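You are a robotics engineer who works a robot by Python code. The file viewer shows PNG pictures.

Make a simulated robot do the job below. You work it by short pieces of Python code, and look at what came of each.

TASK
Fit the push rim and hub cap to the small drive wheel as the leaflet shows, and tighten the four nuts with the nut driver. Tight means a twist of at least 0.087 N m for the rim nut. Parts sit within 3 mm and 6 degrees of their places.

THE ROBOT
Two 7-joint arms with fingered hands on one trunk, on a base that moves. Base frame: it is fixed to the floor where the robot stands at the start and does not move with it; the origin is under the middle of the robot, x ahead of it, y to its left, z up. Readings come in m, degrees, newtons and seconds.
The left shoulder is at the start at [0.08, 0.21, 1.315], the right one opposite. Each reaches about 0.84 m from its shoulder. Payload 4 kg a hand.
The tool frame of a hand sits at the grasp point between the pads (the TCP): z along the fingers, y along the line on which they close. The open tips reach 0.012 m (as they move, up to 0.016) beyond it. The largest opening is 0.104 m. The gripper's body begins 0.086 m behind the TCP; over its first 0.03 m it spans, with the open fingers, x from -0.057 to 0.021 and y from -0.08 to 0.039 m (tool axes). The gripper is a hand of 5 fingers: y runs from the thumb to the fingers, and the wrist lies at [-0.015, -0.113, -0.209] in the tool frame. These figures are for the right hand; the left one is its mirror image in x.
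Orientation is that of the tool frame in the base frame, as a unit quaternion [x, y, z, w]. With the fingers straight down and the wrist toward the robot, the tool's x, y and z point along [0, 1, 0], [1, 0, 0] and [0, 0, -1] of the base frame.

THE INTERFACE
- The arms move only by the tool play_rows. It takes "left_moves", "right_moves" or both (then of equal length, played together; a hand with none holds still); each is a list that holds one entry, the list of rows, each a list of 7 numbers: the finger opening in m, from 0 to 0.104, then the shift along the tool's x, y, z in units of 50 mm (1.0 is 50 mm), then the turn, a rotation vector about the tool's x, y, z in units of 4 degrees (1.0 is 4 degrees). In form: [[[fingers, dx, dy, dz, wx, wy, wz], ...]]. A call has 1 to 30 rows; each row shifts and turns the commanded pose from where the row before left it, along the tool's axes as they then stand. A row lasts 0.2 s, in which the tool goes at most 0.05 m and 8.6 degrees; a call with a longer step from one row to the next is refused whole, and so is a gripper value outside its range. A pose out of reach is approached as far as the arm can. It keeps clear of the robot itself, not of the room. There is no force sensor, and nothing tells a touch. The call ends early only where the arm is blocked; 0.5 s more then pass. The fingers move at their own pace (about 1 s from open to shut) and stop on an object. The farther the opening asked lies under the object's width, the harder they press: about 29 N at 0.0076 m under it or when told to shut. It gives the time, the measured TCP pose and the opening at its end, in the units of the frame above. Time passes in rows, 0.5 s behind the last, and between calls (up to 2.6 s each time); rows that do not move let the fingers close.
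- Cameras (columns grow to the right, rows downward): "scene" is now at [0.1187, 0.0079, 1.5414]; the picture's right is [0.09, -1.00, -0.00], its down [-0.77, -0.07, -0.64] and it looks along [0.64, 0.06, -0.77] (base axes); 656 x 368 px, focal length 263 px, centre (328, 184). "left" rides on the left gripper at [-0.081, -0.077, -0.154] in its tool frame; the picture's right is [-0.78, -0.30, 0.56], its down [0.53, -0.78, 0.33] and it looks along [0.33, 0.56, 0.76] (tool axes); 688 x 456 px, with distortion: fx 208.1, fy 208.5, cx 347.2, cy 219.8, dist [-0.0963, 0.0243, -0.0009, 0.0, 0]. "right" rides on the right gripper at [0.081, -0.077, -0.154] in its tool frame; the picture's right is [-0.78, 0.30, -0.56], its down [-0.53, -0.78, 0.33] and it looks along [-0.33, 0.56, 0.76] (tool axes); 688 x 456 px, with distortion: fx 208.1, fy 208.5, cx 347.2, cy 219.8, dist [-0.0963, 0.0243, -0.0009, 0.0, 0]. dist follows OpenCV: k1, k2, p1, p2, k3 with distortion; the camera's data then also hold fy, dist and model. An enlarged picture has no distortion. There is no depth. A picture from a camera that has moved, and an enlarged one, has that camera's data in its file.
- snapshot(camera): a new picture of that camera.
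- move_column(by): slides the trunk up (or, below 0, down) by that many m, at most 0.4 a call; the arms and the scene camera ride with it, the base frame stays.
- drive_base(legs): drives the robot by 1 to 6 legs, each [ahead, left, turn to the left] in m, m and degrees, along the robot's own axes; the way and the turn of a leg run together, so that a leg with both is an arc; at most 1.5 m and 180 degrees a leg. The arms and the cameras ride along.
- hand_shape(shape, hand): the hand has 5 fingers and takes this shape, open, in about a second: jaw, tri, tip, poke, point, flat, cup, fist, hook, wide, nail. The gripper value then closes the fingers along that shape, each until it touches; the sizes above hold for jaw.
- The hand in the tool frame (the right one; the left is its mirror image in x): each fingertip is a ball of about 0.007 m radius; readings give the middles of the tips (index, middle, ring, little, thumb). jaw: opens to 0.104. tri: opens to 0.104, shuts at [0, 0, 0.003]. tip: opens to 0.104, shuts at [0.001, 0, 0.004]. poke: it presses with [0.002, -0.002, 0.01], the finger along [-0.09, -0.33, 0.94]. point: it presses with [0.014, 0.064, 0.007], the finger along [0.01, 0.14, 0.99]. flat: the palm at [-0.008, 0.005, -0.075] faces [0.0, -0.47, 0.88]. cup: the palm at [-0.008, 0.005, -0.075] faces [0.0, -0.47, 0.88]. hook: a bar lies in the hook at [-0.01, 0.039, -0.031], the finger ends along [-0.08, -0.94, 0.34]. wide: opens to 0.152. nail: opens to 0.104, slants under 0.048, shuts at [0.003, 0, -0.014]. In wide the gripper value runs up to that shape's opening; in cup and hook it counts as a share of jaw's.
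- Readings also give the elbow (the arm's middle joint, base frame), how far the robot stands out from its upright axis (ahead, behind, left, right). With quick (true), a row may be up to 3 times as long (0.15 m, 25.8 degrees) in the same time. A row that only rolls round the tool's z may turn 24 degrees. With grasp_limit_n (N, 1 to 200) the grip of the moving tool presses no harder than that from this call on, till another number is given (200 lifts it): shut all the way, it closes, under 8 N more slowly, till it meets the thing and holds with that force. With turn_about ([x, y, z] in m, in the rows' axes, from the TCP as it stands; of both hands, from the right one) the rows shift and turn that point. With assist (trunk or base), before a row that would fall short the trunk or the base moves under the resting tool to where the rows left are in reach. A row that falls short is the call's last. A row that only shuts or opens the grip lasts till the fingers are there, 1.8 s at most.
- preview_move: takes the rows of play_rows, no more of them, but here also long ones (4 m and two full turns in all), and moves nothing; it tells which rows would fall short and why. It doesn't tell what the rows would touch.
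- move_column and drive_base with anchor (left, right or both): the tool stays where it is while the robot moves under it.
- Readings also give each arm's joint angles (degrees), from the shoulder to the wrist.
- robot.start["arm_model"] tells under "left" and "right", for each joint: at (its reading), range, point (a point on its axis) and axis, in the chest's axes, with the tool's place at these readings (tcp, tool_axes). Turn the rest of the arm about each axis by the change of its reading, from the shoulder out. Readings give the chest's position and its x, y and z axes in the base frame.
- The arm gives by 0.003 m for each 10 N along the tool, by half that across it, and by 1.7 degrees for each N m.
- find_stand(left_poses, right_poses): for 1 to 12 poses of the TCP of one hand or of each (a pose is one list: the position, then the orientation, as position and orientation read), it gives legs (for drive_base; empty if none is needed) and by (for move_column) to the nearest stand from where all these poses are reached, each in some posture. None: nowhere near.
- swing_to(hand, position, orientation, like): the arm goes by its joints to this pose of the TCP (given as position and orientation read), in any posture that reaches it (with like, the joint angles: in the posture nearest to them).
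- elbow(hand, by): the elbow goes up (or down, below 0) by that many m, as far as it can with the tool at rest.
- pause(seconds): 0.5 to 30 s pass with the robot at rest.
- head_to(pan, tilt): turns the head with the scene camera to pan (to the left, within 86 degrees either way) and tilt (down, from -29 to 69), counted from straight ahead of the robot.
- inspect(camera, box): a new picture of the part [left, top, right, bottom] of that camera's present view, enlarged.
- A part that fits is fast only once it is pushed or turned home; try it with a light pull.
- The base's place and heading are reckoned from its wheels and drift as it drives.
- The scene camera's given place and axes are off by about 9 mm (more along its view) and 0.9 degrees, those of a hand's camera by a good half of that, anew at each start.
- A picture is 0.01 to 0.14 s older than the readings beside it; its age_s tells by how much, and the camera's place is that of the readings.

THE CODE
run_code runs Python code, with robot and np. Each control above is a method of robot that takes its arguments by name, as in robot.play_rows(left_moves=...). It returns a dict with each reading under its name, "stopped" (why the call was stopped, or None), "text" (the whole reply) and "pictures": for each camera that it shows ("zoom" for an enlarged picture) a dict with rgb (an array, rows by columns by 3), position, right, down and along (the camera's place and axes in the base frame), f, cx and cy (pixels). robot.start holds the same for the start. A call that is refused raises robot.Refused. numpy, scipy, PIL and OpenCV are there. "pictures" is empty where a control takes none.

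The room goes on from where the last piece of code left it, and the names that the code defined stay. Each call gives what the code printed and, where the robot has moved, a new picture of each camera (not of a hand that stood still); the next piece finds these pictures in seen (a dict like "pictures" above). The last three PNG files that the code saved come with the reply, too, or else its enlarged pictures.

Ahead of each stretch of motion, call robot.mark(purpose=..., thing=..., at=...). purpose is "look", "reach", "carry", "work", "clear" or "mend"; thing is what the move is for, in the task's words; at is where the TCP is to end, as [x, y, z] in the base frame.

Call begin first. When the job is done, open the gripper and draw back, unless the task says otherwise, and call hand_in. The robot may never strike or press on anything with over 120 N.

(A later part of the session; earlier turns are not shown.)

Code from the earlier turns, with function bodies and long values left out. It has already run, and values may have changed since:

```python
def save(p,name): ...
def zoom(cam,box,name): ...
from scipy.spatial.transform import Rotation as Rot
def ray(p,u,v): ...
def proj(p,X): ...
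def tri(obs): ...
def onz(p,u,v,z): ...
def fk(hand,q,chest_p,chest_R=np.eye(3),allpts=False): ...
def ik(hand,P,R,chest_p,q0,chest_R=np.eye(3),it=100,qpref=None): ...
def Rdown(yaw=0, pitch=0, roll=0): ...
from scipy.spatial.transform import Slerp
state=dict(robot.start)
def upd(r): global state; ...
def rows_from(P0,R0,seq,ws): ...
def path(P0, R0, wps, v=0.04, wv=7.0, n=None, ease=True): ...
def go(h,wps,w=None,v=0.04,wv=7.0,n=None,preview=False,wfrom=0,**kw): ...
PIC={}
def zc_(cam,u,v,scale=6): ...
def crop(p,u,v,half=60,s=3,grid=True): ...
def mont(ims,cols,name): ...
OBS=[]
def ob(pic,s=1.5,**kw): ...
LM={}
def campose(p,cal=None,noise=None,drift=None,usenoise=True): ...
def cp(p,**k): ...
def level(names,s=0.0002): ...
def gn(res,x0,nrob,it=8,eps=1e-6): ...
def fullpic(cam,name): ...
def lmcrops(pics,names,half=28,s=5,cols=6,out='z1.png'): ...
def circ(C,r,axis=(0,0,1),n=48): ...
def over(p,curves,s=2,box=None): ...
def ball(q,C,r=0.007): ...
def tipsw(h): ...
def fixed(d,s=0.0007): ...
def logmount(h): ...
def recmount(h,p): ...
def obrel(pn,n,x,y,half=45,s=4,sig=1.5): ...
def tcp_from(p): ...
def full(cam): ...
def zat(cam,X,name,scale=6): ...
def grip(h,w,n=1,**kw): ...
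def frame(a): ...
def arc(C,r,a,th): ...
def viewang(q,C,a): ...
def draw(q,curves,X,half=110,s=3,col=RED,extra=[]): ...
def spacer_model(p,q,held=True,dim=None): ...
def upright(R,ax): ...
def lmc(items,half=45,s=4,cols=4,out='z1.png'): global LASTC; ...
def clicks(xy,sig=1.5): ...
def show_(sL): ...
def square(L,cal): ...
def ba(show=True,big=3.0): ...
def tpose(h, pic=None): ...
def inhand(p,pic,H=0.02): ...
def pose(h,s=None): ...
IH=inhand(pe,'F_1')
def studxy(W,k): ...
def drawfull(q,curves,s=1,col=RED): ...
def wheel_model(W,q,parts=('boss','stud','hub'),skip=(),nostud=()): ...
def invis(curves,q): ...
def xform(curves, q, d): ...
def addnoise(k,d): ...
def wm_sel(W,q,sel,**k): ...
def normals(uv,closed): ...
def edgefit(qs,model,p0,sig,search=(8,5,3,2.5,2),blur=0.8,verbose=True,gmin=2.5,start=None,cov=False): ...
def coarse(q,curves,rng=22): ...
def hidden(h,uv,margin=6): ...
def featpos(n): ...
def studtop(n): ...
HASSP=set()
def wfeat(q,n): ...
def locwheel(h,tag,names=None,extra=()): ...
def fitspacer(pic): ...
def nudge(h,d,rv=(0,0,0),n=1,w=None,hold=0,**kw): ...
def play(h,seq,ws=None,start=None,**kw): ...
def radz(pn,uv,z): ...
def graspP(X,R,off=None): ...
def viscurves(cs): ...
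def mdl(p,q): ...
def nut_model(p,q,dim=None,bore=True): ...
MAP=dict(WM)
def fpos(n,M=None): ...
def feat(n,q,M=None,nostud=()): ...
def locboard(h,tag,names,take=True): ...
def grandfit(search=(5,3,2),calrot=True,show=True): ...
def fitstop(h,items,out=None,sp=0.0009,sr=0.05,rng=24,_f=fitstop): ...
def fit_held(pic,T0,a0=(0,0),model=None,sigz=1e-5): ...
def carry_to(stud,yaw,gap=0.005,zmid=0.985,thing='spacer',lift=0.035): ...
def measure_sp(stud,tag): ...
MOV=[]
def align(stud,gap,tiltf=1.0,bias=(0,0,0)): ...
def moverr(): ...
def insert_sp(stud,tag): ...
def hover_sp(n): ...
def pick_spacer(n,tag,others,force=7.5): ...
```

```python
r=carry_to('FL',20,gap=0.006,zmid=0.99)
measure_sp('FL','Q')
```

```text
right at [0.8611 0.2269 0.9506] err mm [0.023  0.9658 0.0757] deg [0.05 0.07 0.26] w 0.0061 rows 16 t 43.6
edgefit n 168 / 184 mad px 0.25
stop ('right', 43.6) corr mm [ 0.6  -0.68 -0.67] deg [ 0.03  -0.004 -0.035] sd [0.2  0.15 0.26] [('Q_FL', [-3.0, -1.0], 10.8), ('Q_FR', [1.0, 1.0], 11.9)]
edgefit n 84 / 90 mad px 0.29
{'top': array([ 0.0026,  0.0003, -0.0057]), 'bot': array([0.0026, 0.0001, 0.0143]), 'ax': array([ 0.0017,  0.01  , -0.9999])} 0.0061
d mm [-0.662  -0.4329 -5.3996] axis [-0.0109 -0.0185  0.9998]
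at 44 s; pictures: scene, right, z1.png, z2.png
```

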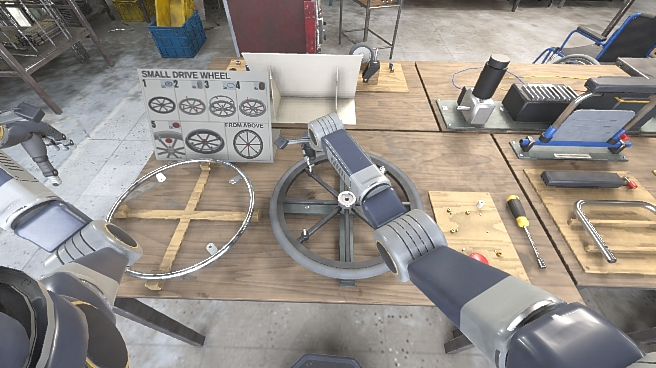

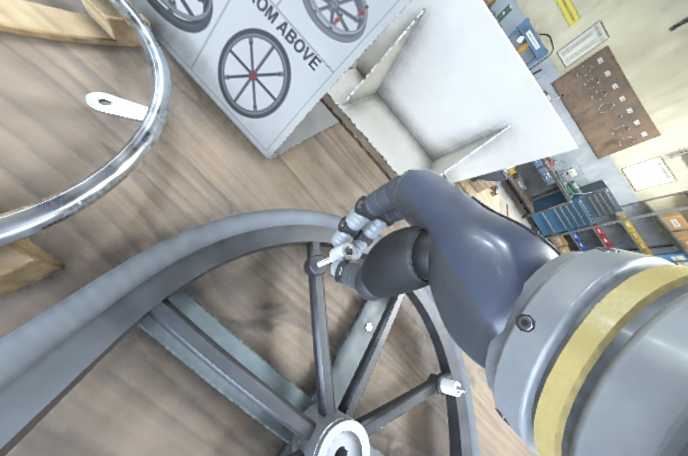

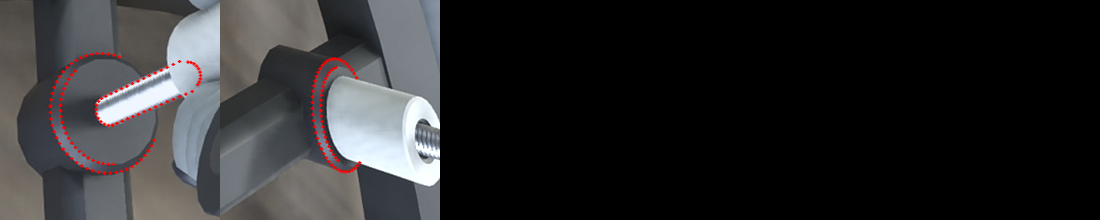

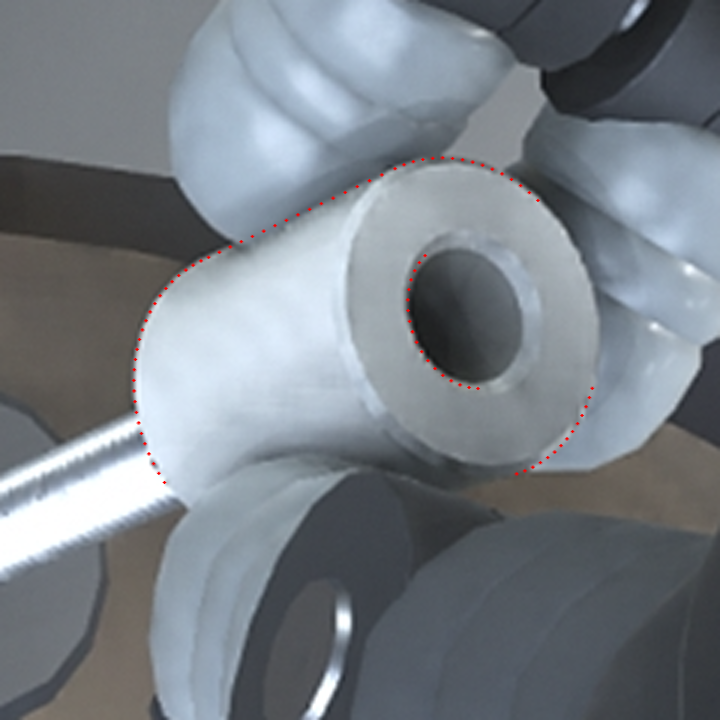

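```python
PIC['Q_full']=dict(full('right'))
PIC['Q_tab']=zc_('right',120,108);PIC['Q_tube']=zc_('right',60,210,4);PIC['Q_tube2']=zc_('right',130,50,4)
align('FL',0.0015)
measure_sp('FL','R');moverr()
P,R=pose('right');d=studtop('FL')-(P+R@IH['bot'])
if np.linalg.norm(d[:2])<0.0012 and insert_sp('FL','S'):
    hover_sp('sp2')
    ims=locboard('right','T',['n1','n2','n4','sp2','bFL']);mont(ims,6,'z2.png')
```

```text
edgefit n 167 / 184 mad px 0.26
stop ('right', 44.4) corr mm [ 1.68 -0.48  0.46] deg [ 0.036 -0.02  -0.058] sd [0.2  0.14 0.26] [('R_FL', [-9.0, 6.0], 10.4), ('R_FR', [-4.0, 5.0], 11.8)]
edgefit n 83 / 90 mad px 0.29
{'top': array([ 0.0027,  0.0003, -0.0057]), 'bot': array([0.0026, 0.0003, 0.0143]), 'ax': array([ 0.0031,  0.0021, -1.    ])} 0.006
d mm [-0.2492 -0.8104 -1.3485] axis [-0.0119 -0.0017  0.9999]
asked [-0.5 -0.2 -3.9] err [ 0.07  0.7  -0.15] [ 0.01 -0.23  0.02]
edgefit n 84 / 90 mad px 0.26
slip mm 0.09959816699943727 0.006
right at [ 0.7995 -0.3069  0.907 ] err mm [0.3323 0.529  2.3682] deg [-0.42  0.26 -0.06] w 0.0353 rows 17 t 52.6
edgefit n 379 / 566 mad px 0.42
stop ('right', 52.6) corr mm [-0.47 -0.42 -0.8 ] deg [-0.025  0.004  0.03 ] sd [0.15 0.14 0.07] [('T_n1', [-2.0, -6.0], 9.9), ('T_n2', [-3.0, -4.0], 10.2), ('T_n4', [1.0, -5.0], 10.7), ('T_sp2', [0.0, -3.0], 12.6), ('T_bFL', [-2.0, -8.0], 14.0)]
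at 53 s; pictures: scene, right, z1.png, z2.png
```

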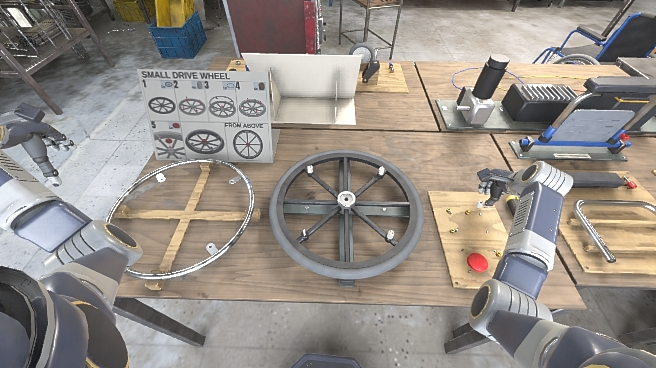

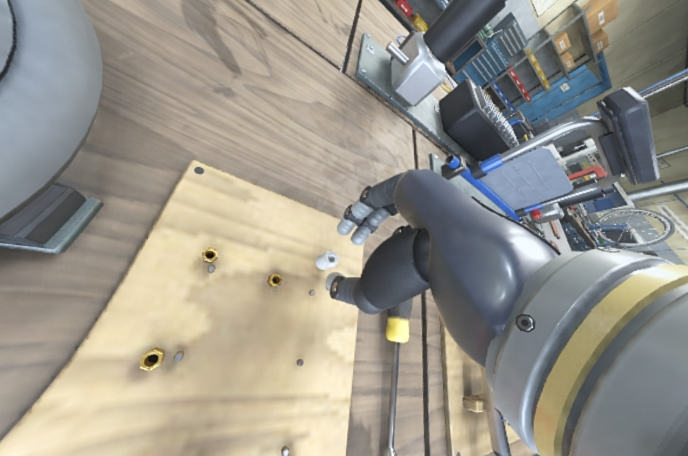

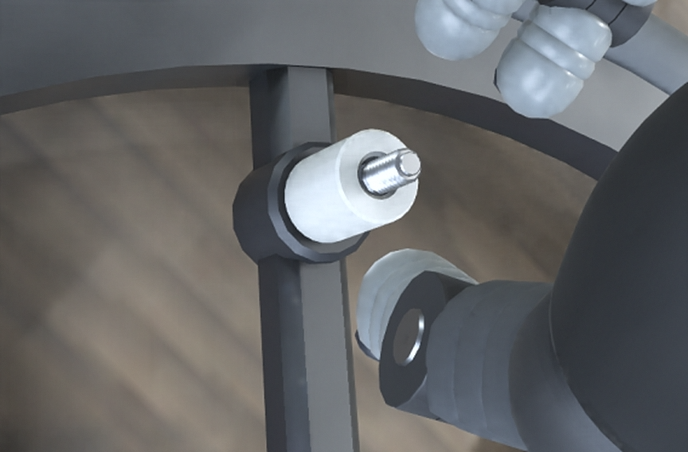

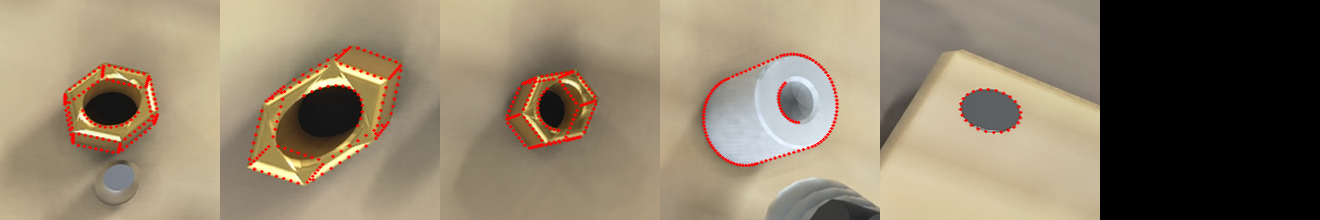

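```python
PIC['T_full']=dict(full('right'));PIC['T_drv']=zc_('right',398,335,5);PIC['T_drv2']=zc_('right',395,420,5)
pick_spacer('sp2','U',['n1','n2','n4','bFL'])
```

```text
width 0.0102 55.2 [[0.0089, 0.0077, 0.004], [-0.0086, 0.0102, 0.0035], [-0.0251, -0.0075, -0.0552], [-0.0356, -0.0078, -0.0614], [-0.0007, -0.0184, 0.0029]]
edgefit n 259 / 444 mad px 0.56
stop ('right', 55.2) corr mm [1.83 0.02 0.92] deg [ 0.011 -0.031 -0.111] sd [0.12 0.13 0.07] [('U_n1', [-8.0, 17.0], 10.0), ('U_n2', [-9.0, 24.0], 9.3), ('U_n4', [-6.0, 14.0], 10.0), ('U_bFL', [-10.0, 13.0], 14.0)]
edgefit n 84 / 90 mad px 0.22
{'top': array([ 0.0006, -0.0029, -0.0054]), 'bot': array([ 0.0005, -0.0029,  0.0146]), 'ax': array([ 0.0052,  0.0011, -1.    ])} err [ 0.7264  0.5097 -0.8569] spacer moved [-3.1012  1.2306 -0.    ] [-0.0027  0.0036]
at 55 s; pictures: scene, right, z1.png, z2.png
```

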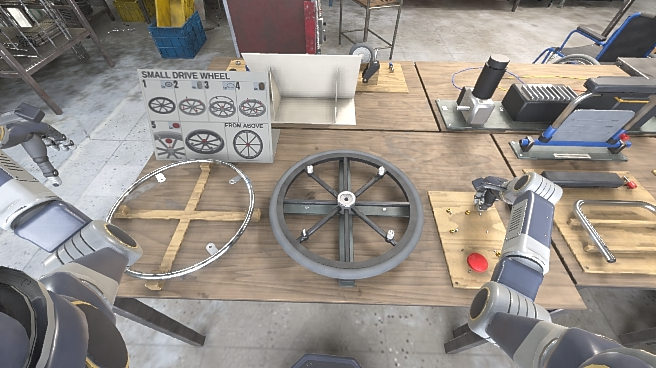

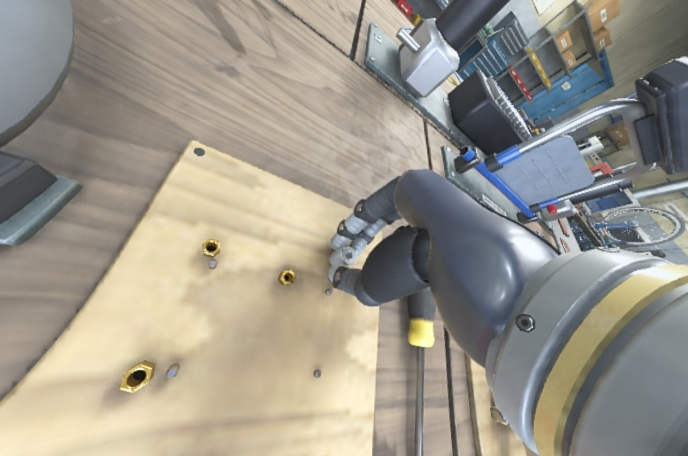

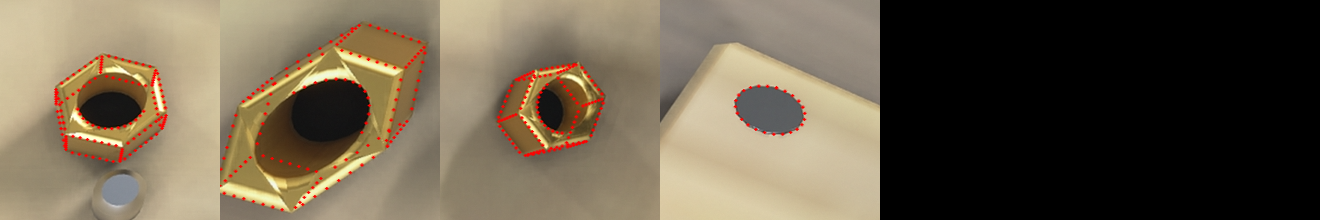

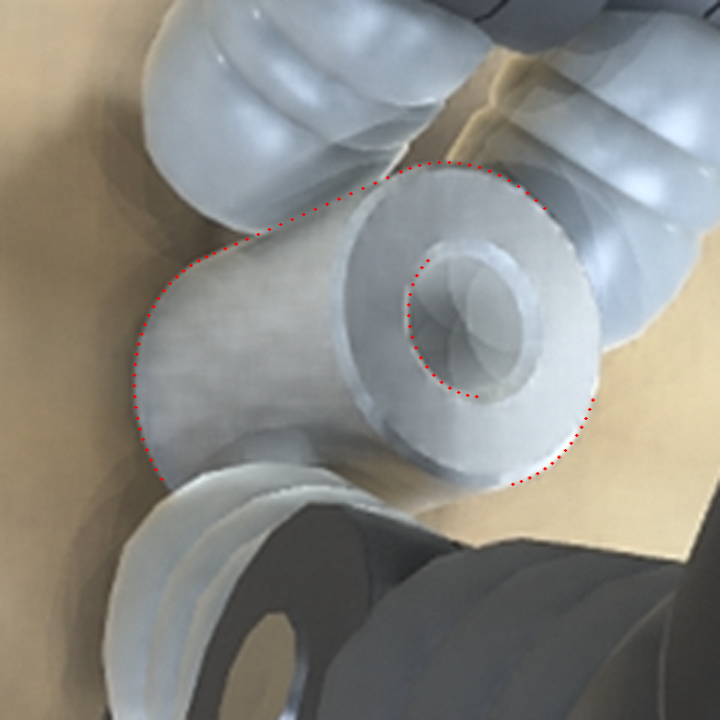

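```python
PIC['U_2']=zc_('right',335,280);zat('scene',fpos('sp2'),'Us_1')
mont([crop(PIC['U_2'],330,240,120,3,False),crop(PIC['Us_1'],328,200,90,4,False)],2,'z1.png')
```

```text
at 55 s; pictures: z1.png
```

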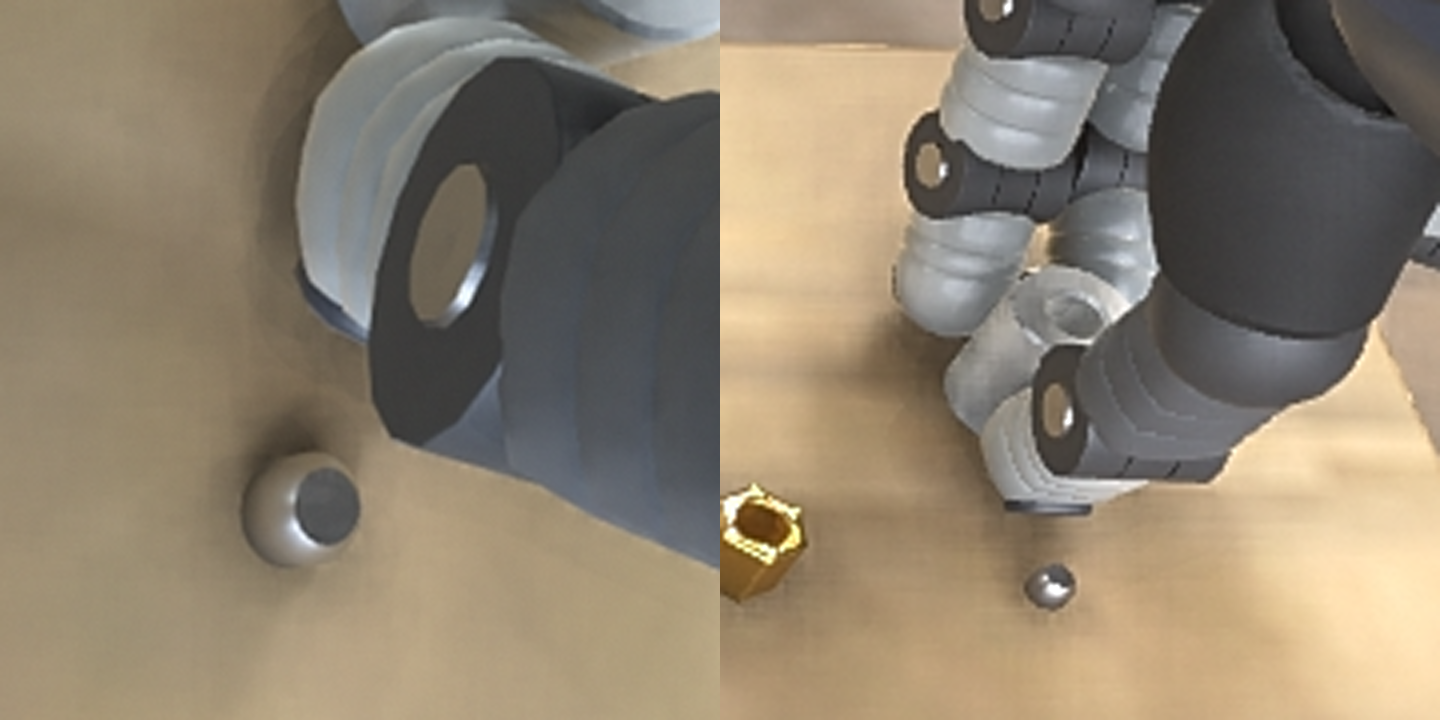

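```python
P,R=pose('right')
robot.mark(purpose='carry',thing='spacer',at=studtop('NL').tolist())
play('right',[(P,R),(P+[0,0,0.004],R),(P+[0,0,0.012],R)])
PIC['V_1']=zc_('right',335,262);old=dict(IH)
P,R=pose('right');a=R@IH['ax'];pe,im=fit_held('V_1',P+R@IH['top'],a[:2]/a[2]);print(IH,state['right_width'],state['right_fingertips'])
mont([im],1,'z3.png')
if np.linalg.norm(IH['top']-old['top'])<0.004:
    r=carry_to('NL',30,gap=0.006,zmid=0.99,lift=0.03)
    measure_sp('NL','W')
```

```text
edgefit n 81 / 90 mad px 0.26
{'top': array([ 0.0001, -0.0022, -0.0054]), 'bot': array([ 0.0002, -0.002 ,  0.0146]), 'ax': array([-0.0033, -0.0085, -1.    ])} 0.0079 [[0.0089, 0.0077, 0.004], [-0.0098, 0.0094, 0.0043], [-0.0253, -0.0071, -0.0635], [-0.0365, -0.0073, -0.0684], [-0.0002, -0.0158, 0.0033]]
right at [0.6299 0.2168 0.9533] err mm [-3.684   0.8282  2.386 ] deg [0.21 0.07 0.14] w 0.0078 rows 18 t 60.6
edgefit n 149 / 184 mad px 0.25
stop ('right', 60.6) corr mm [2.51 0.83 0.25] deg [ 0.021 -0.029  0.023] sd [0.2  0.16 0.25] [('W_NL', [-9.0, 13.0], 10.2), ('W_NR', [-4.0, 16.0], 9.9)]
edgefit n 86 / 90 mad px 0.25
{'top': array([ 0.0006, -0.0011, -0.0054]), 'bot': array([ 0.0003, -0.0018,  0.0146]), 'ax': array([ 0.0148,  0.0318, -0.9994])} 0.0078
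d mm [ 0.9112 -2.0481 -8.6951] axis [0.0265 0.0318 0.9991]
at 61 s; pictures: scene, right, z3.png, z1.png, z2.png
```

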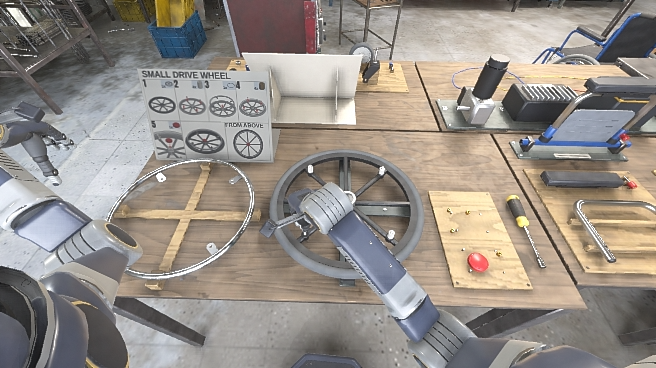

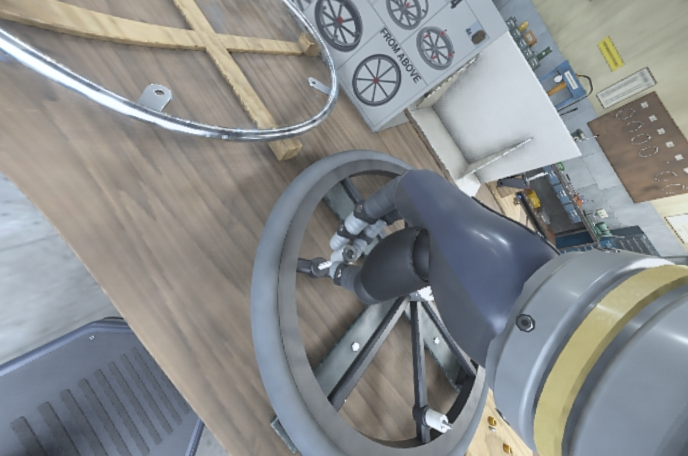

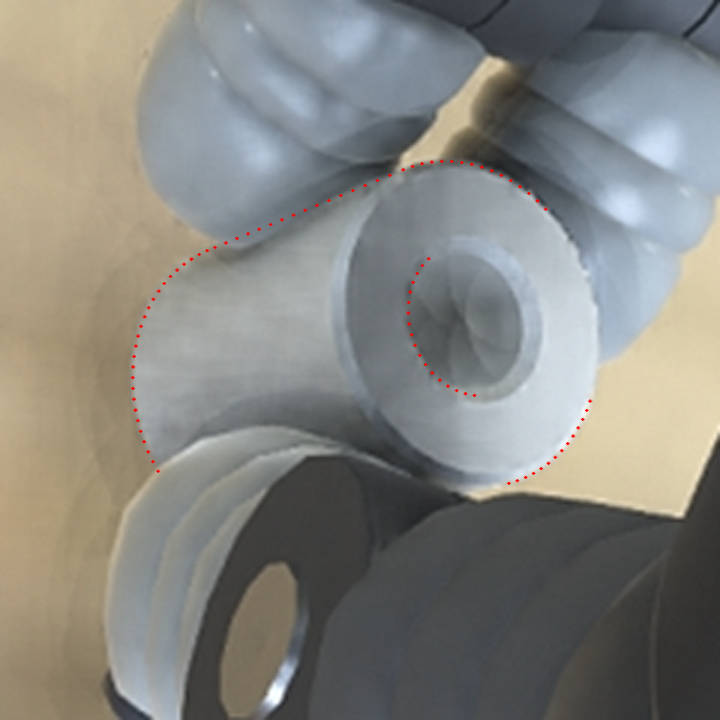

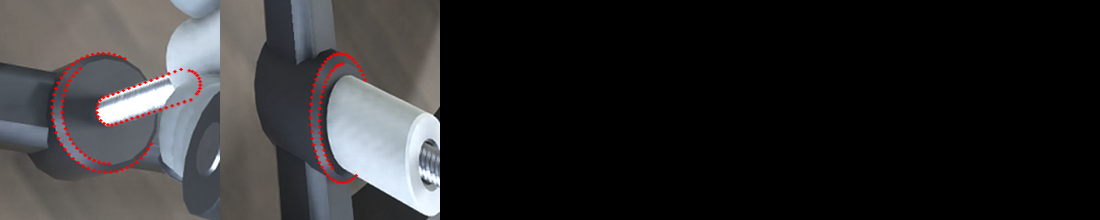

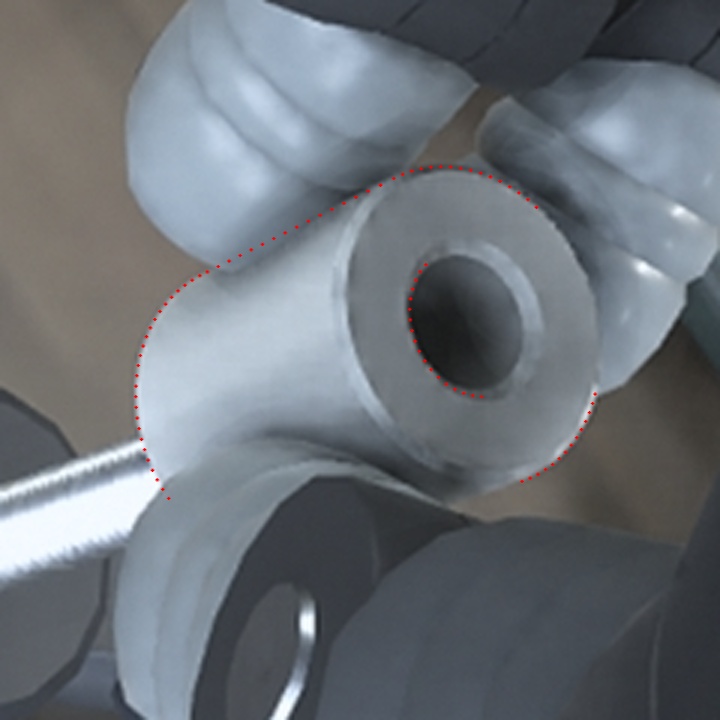

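```python
PIC['W_full']=dict(full('right'));PIC['W_tab']=zc_('right',155,105);PIC['W_tab2']=zc_('right',315,85);PIC['W_tube']=zc_('right',60,70,4);PIC['W_tube2']=zc_('right',260,120,4)
zat('scene',np.array([0.62,-0.26,0.865]),'Ws_cap');zat('scene',np.array([0.78,-0.41,0.86]),'Ws_drv1');zat('scene',np.array([0.67,-0.41,0.86]),'Ws_drv2');zat('scene',np.array([0.74,-0.24,0.86]),'Ws_nuts')
align('NL',0.0018)
measure_sp('NL','X');moverr()
P,R=pose('right');d=studtop('NL')-(P+R@IH['bot'])
if np.linalg.norm(d[:2])<0.0011: print(insert_sp('NL','Y'))
```

```text
edgefit n 155 / 184 mad px 0.25
stop ('right', 61.4) corr mm [ 1.72  0.75 -0.42] deg [ 0.047 -0.014 -0.029] sd [0.2  0.16 0.24] [('X_NL', [-4.0, 10.0], 10.1), ('X_NR', [2.0, 13.0], 10.6)]
edgefit n 87 / 90 mad px 0.26
{'top': array([ 0.0006, -0.0011, -0.0054]), 'bot': array([ 0.0003, -0.0017,  0.0146]), 'ax': array([ 0.016 ,  0.0315, -0.9994])} 0.0078
d mm [-0.4977  0.6614 -2.2289] axis [0.0009 0.0048 1.    ]
asked [ 0.5 -2.5 -6.8] err [ 0.49 -0.61  0.43] [-0.22  0.1  -0.01]
edgefit n 84 / 90 mad px 0.25
slip mm 0.279664774997047 0.0078
True
at 65 s; pictures: scene, right, z2.png, z1.png
```

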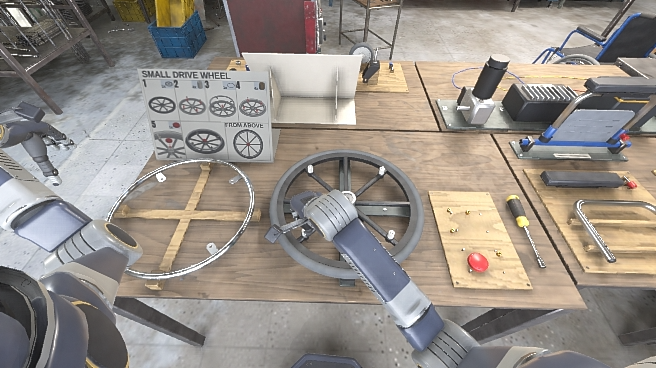

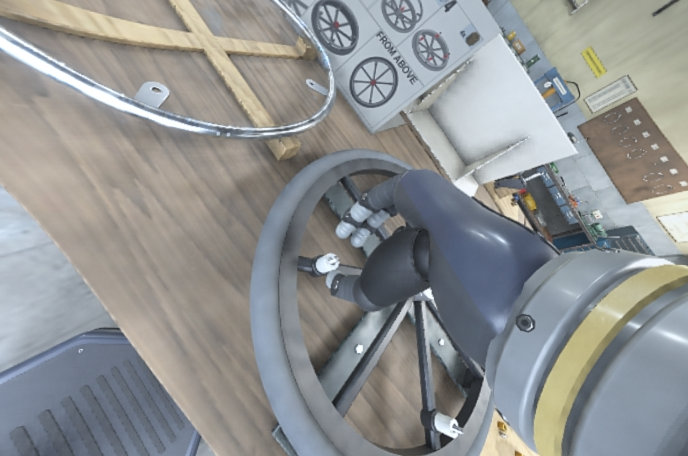

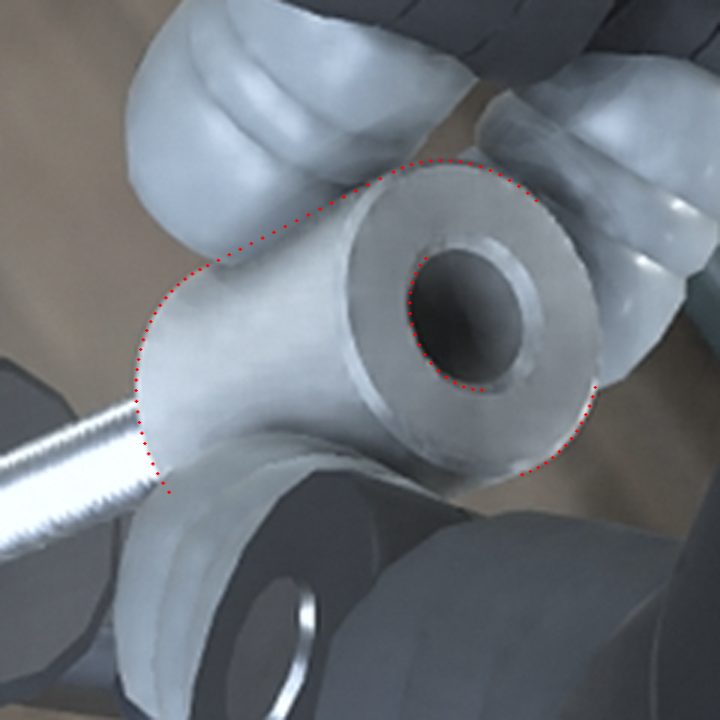

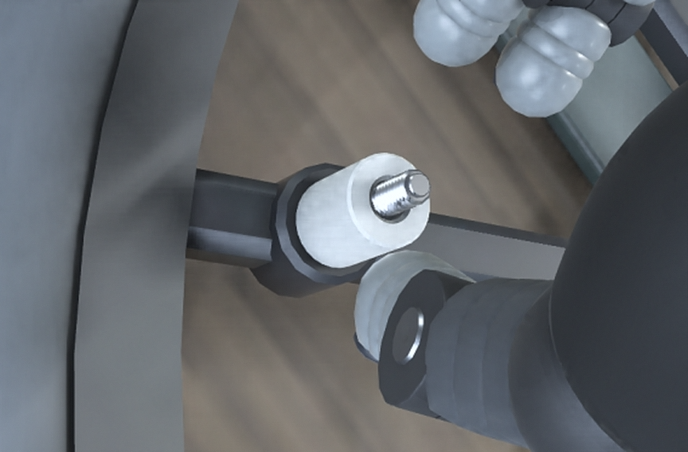

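```python
for n in ['hFL','hFR','hNL','hNR']:zat('scene',LM[n],'Ys_'+n)
for n in ['hFL','hFR','hNL']:zat('left',LM[n],'Yl_'+n)
PIC['Ys_rim']=zc_('scene',182,222,2.7);PIC['Yl_full']=dict(full('left'))
mont([PIC[n]['rgb'] for n in ['Q_tab','W_tab','Yl_hFR','Yl_hNL']],2,'z1.png')
mont([PIC[n]['rgb'] for n in ['Q_tube','Q_tube2','W_tube2','Yl_hFL']],2,'z2.png')
mont([PIC[n]['rgb'] for n in ['Ys_hFL','Ys_hFR','Ys_hNL','Ys_hNR','Ys_rim']],2,'z3.png')
```

```text
at 65 s; pictures: z1.png, z2.png, z3.png
```

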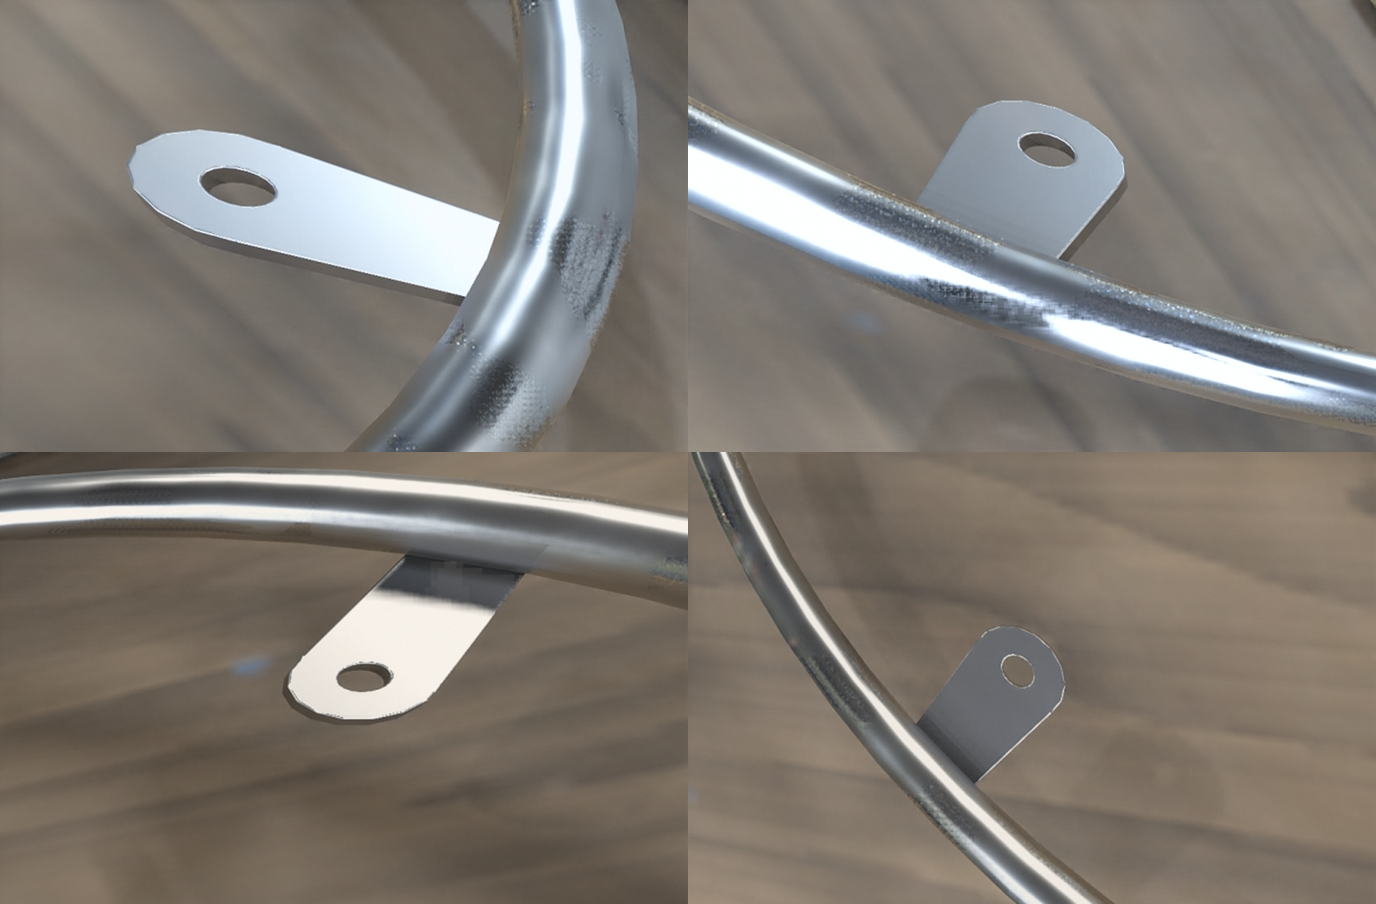

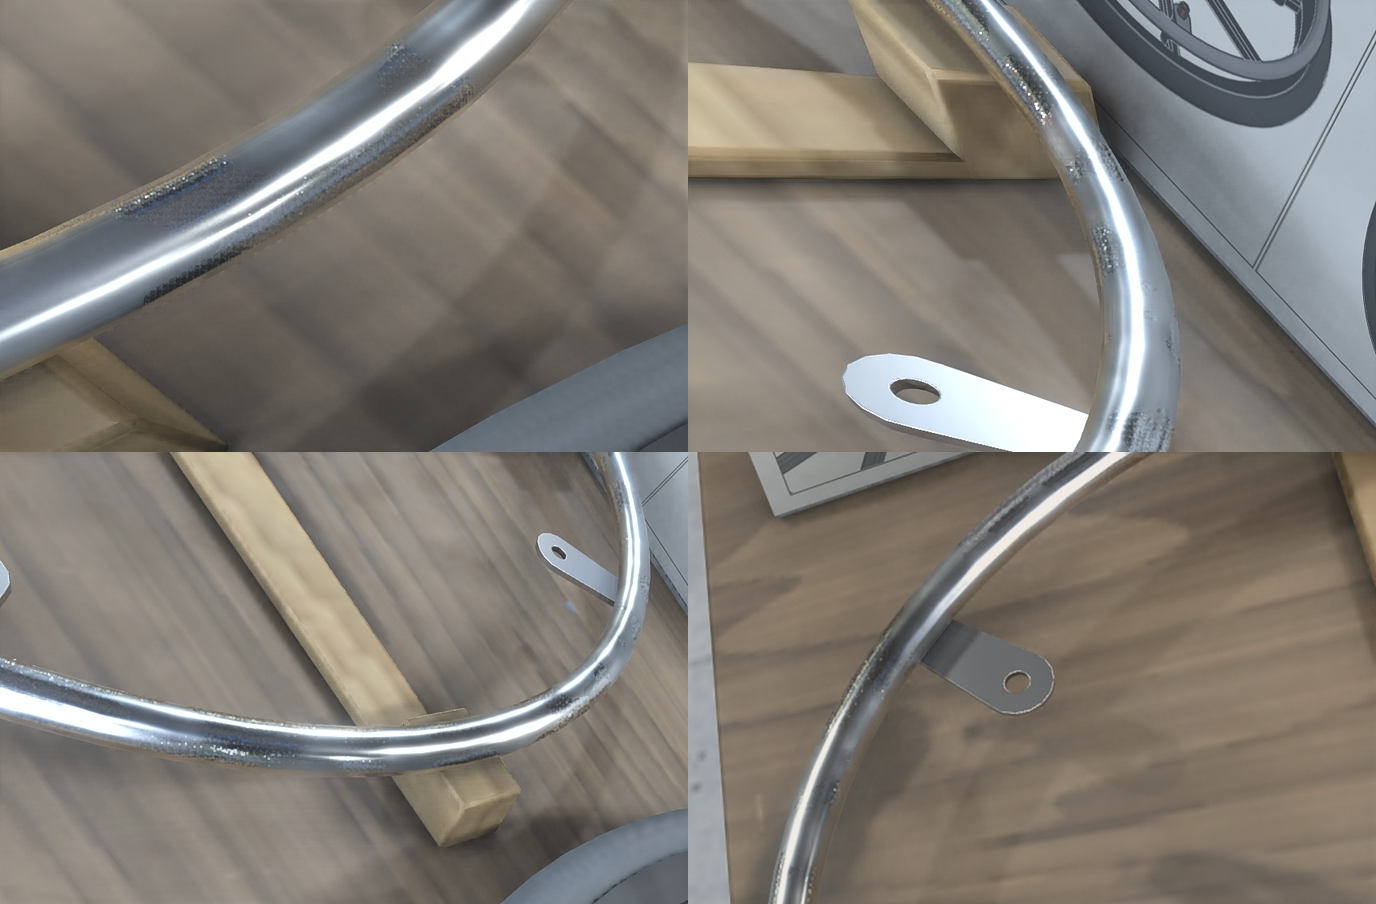

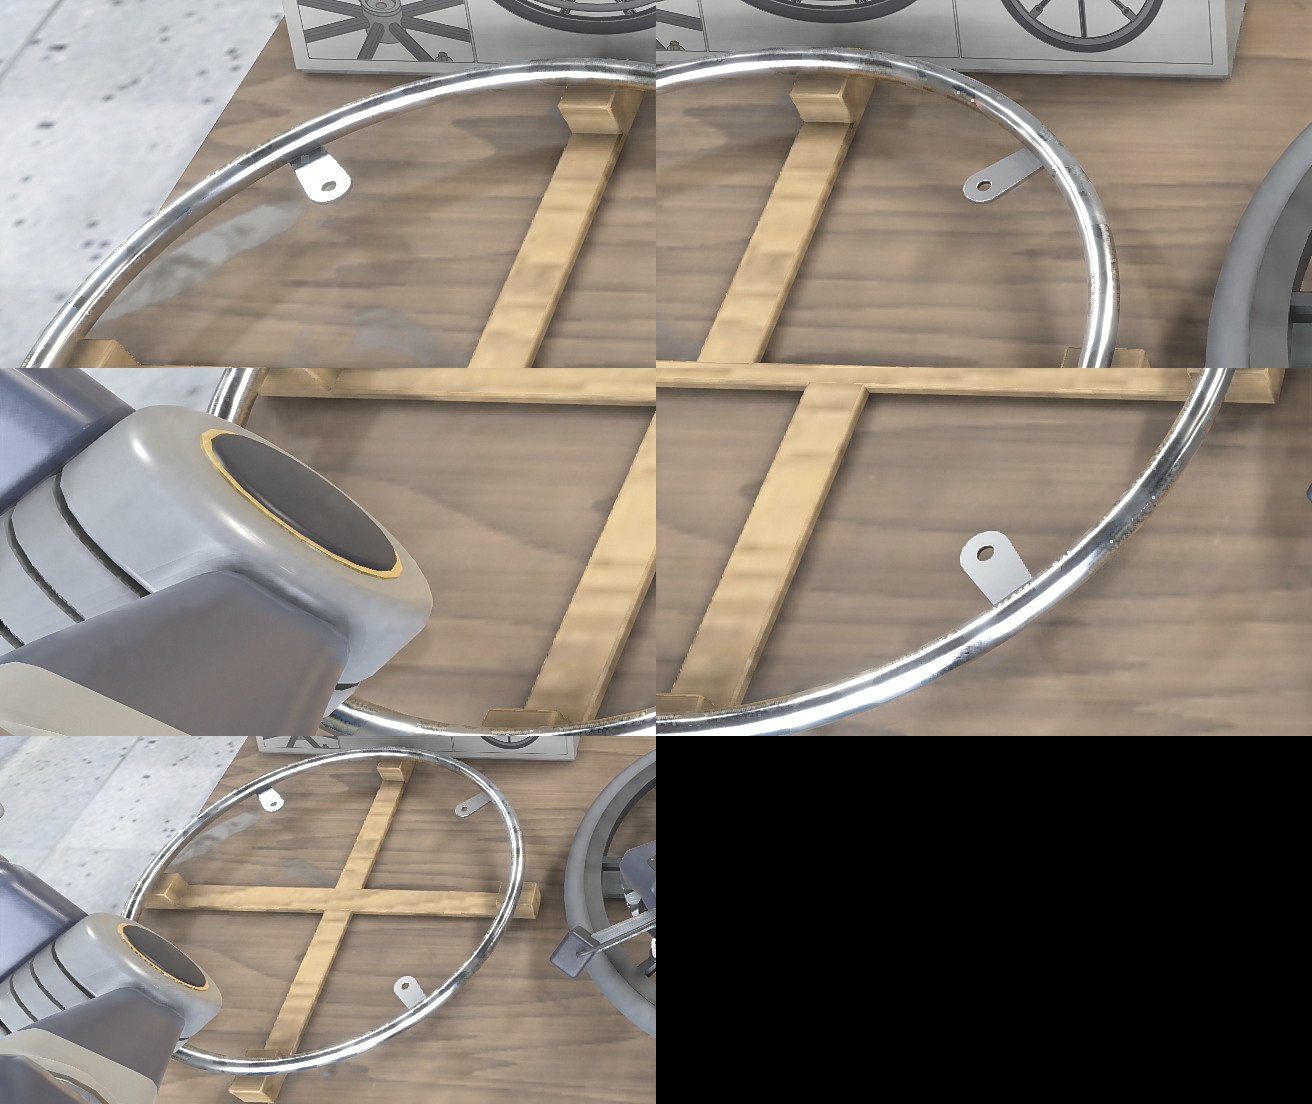

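```python
ob('Q_tab',hFR=(238,186));ob('W_tab',hNR=(359,149));ob('W_tube2',hFR=(559,100));ob('Yl_hFR',hFR=(364,225));ob('Yl_hNL',hNL=(329,218));ob('Yl_hFL',hFL=(328,230))
ob('Ys_hFL',hFL=(329,186));ob('Ys_hFR',hFR=(328,186));ob('Ys_hNR',hNR=(329,185))
HO={}
for n in ['hFL','hFR','hNL','hNR']:
    o=[(cp(o[0]),o[2],o[3]) for o in OBS if o[1]==n and PIC[o[0]]['t']>5]
    if len(o)>1:print(n,tri(o))
X=tri([(cp('Q_tab'),238,186),(cp('W_tube2'),559,100),(cp('Ys_hFR'),328,186)]);print(X)
z0=X[0][2]
for pn,uv in [('Q_tab',(238,186)),('W_tab',(359,149)),('Yl_hFR',(364,225)),('Yl_hNL',(329,218)),('Yl_hFL',(328,230)),('Ys_hFL',(329,186))]:print(pn,onz(cp(pn),*uv,z0))
RIMD=dict(Rh=MAP['rs'],rh=0.0035,tw=0.010,tt=0.002,Rt=0.205,rt=0.007,dz=0.006)
def rimframe(p):
    Rr=Rot.from_rotvec([p[4],p[5],0]).as_matrix()@Rot.from_euler('z',p[3]).as_matrix();return np.array(p[:3]),Rr
def rimhole(p,k,Dm=None):
    Dm=Dm or RIMD;C,Rr=rimframe(p);a=k*np.pi/2;return C+Rr@np.array([np.cos(a),np.sin(a),0])*Dm['Rh']
def tab_model(p,q,k,Dm=None,hole=True):
    Dm=Dm or RIMD;C,Rr=rimframe(p);a=k*np.pi/2;e=Rr@[np.cos(a),np.sin(a),0];t=Rr@[-np.sin(a),np.cos(a),0];n=Rr[:,2];H=C+e*Dm['Rh']
    out=[];th=np.linspace(0,2*np.pi,28,endpoint=False)
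    out.append((H+Dm['rh']*(np.outer(np.cos(th),e)+np.outer(np.sin(th),t)),True,np.full(28,hole)))
    th=np.linspace(np.pi/2,1.5*np.pi,24);out.append((H+Dm['tw']*(np.outer(np.cos(th),e)+np.outer(np.sin(th),t)),False,np.ones(24,bool)))
    for s in(-1,1):out.append((H+s*Dm['tw']*t+np.outer(np.linspace(0.001,0.022,12),e),False,np.ones(12,bool)))
    return out
def tube_model(p,q,Dm=None,n=180,rng=(0,2*np.pi)):
    Dm=Dm or RIMD;C,Rr=rimframe(p);th=np.linspace(*rng,n,endpoint=False)
    c=C+Dm['dz']*Rr[:,2]+Dm['Rt']*(np.c_[np.cos(th),np.sin(th),0*th]@Rr.T);t=np.c_[-np.sin(th),np.cos(th),0*th]@Rr.T
    v=c-q['position'];m=np.cross(t,v);m/=np.linalg.norm(m,axis=1)[:,None];front=v@q['along']>0.05
    return [(c+s*Dm['rt']*m,False,front) for s in(-1,1)]
hFR=onz(cp('Q_tab'),238,186,z0);hNR=onz(cp('W_tab'),359,149,z0);e=(hFR-hNR)/np.linalg.norm(hFR-hNR);nrm=np.array([-e[1],e[0],0])
cR=(hFR+hNR)/2+nrm*MAP['rs']/np.sqrt(2);RIM=np.r_[cR,np.arctan2(e[1],e[0])+np.pi/4,0,0];print(RIM,np.linalg.norm(hFR-hNR),np.degrees(RIM[3]),np.degrees(MAP['phi']))
ims=[drawfull(cp(n),tube_model(RIM,cp(n))+sum([tab_model(RIM,cp(n),k) for k in range(4)],[])) for n in['Q_tab','W_tab','W_tube2','Yl_hNL']]
mont(ims,2,'z1.png')
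```

```text
hFL (array([0.7985, 0.7067, 0.8812]), [0.2, 0.2])
hFR (array([0.811 , 0.477 , 0.8821]), [0.2, 0.1, 0.5, 0.3])
hNR (array([0.5822, 0.4638, 0.8817]), [0.1, 0.1])
(array([0.8108, 0.4769, 0.8822]), [0.0, 0.1, 0.1])
Q_tab [0.8108 0.477  0.8822]
W_tab [0.582  0.4632 0.8822]
Yl_hFR [0.8116 0.4769 0.8822]
Yl_hNL [0.5687 0.6925 0.8822]
Yl_hFL [0.7982 0.7065 0.8822]
Ys_hFL [0.7975 0.7059 0.8822]
[0.6895 0.5845 0.8822 0.8456 0.     0.    ] 0.22923630444677626 48.45048274418419 48.40806778626613
at 65 s; pictures: z1.png
```

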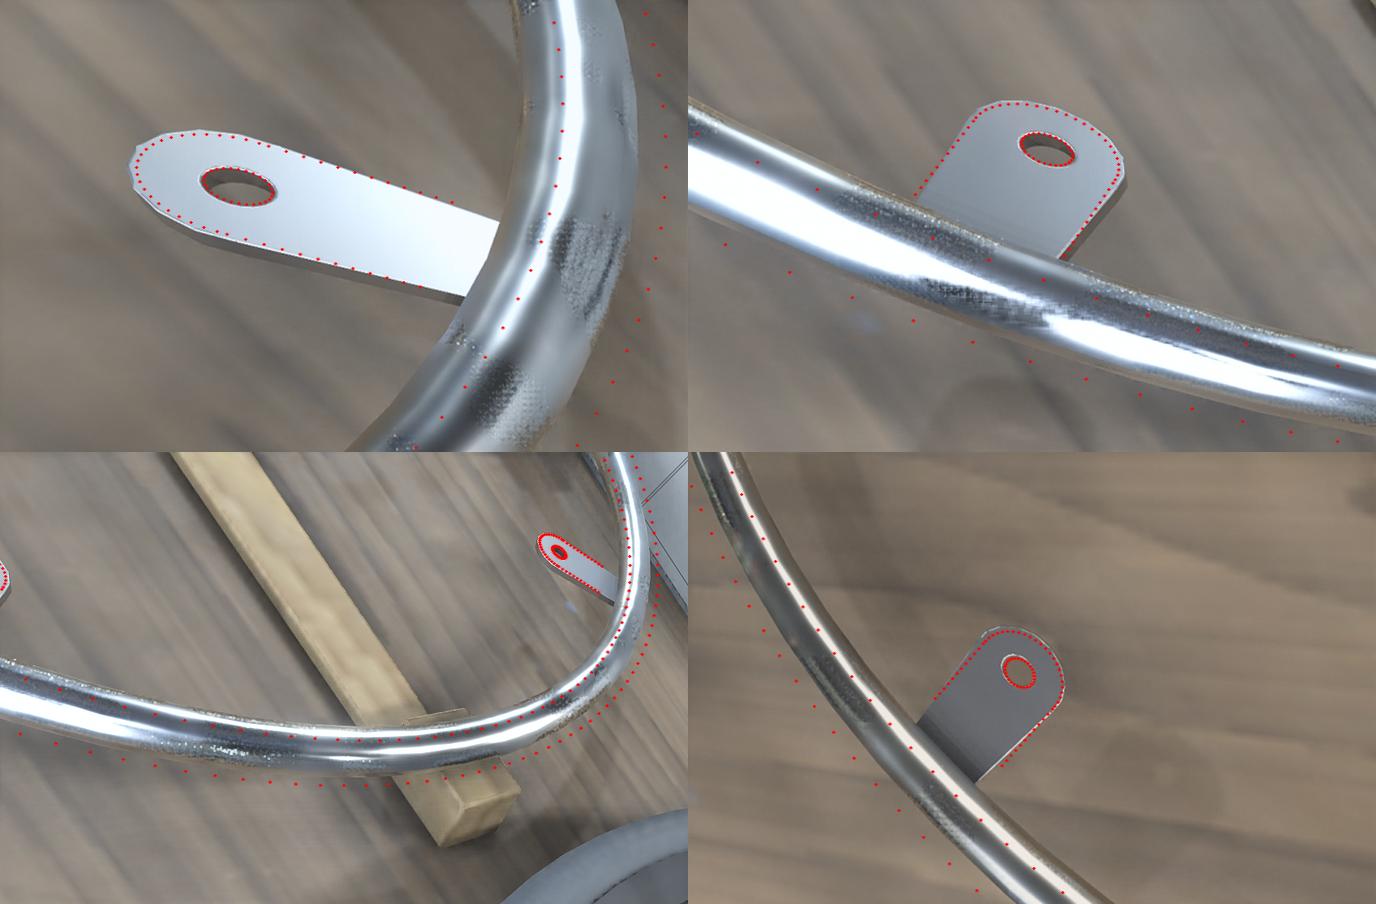

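```python
RIMD.update(Rt=0.200,rt=0.0078,dz=0.007,tw=0.0105,rh=0.0037)
qs_=[dict(cp(n),name=n) for n in['Q_tab','W_tab','W_tube2','Q_tube','Q_tube2','W_tube','Ys_hFL','Ys_hFR','Ys_hNR','Yl_hNL','Yl_hFL','Yl_hFR']]
dk=['rh','tw','Rt','rt','dz']
def mdl(p,q):
    Dm=dict(RIMD,**dict(zip(dk,p[6:11])));cs=tube_model(p,q,Dm,n=360)+sum([tab_model(p,q,k,Dm) for k in range(4)],[])
    if q['cam']=='left':cs=xform(cs,q,p[11:17])
    if q['cam']=='scene':cs=xform(cs,q,p[17:23])
    return cs
p=edgefit(qs_,mdl,np.r_[RIM,[RIMD[k] for k in dk],np.zeros(12)],np.r_[[0.002]*3,0.005,0.001,0.001,0.001,0.001,0.003,0.001,0.003,[0.002]*3,[0.003]*3,[0.001]*3,[0.001]*3],search=(9,6,4,3,2))
print(p[:6],dict(zip(dk,(p[6:11]*1000).round(2))),p[11:]*1000)
RIM=p[:6].copy();RIMD.update(dict(zip(dk,p[6:11])));addnoise(('left',state['t']),p[11:17])
ims=[drawfull(q,mdl(p,q)) for q in [qs_[i] for i in (0,1,2,9)]]
mont(ims,2,'z1.png')
print(state['left_joint angles'],state['right_joint angles'],state['chest position'],pose('left'))
```

```text
edgefit n 1886 / 12288 mad px 0.65
[ 0.6892  0.5833  0.883   0.8463 -0.0022  0.0014] {'rh': np.float64(3.73), 'tw': np.float64(10.71), 'Rt': np.float64(199.92), 'rt': np.float64(6.6), 'dz': np.float64(5.12)} [ 0.3772 -1.0974  1.4059 -1.0024  4.1685  1.1164 -0.3088 -1.2981 -0.1132  0.895  -0.3945  0.2747]
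[48.0, 57.0, 13.1, 66.3, 8.6, -90.8, -30.7] [-19.9, 20.4, -26.6, 92.8, -1.7, -73.8, 18.1] [0.1935, 0.12, 1.315] (array([0.6565, 0.7572, 1.1007]), array([[-0.4271,  0.9042, -0.0029],
       [ 0.9042,  0.4271, -0.0023],
       [-0.0008, -0.0036, -1.    ]]))
at 65 s; pictures: z1.png
```

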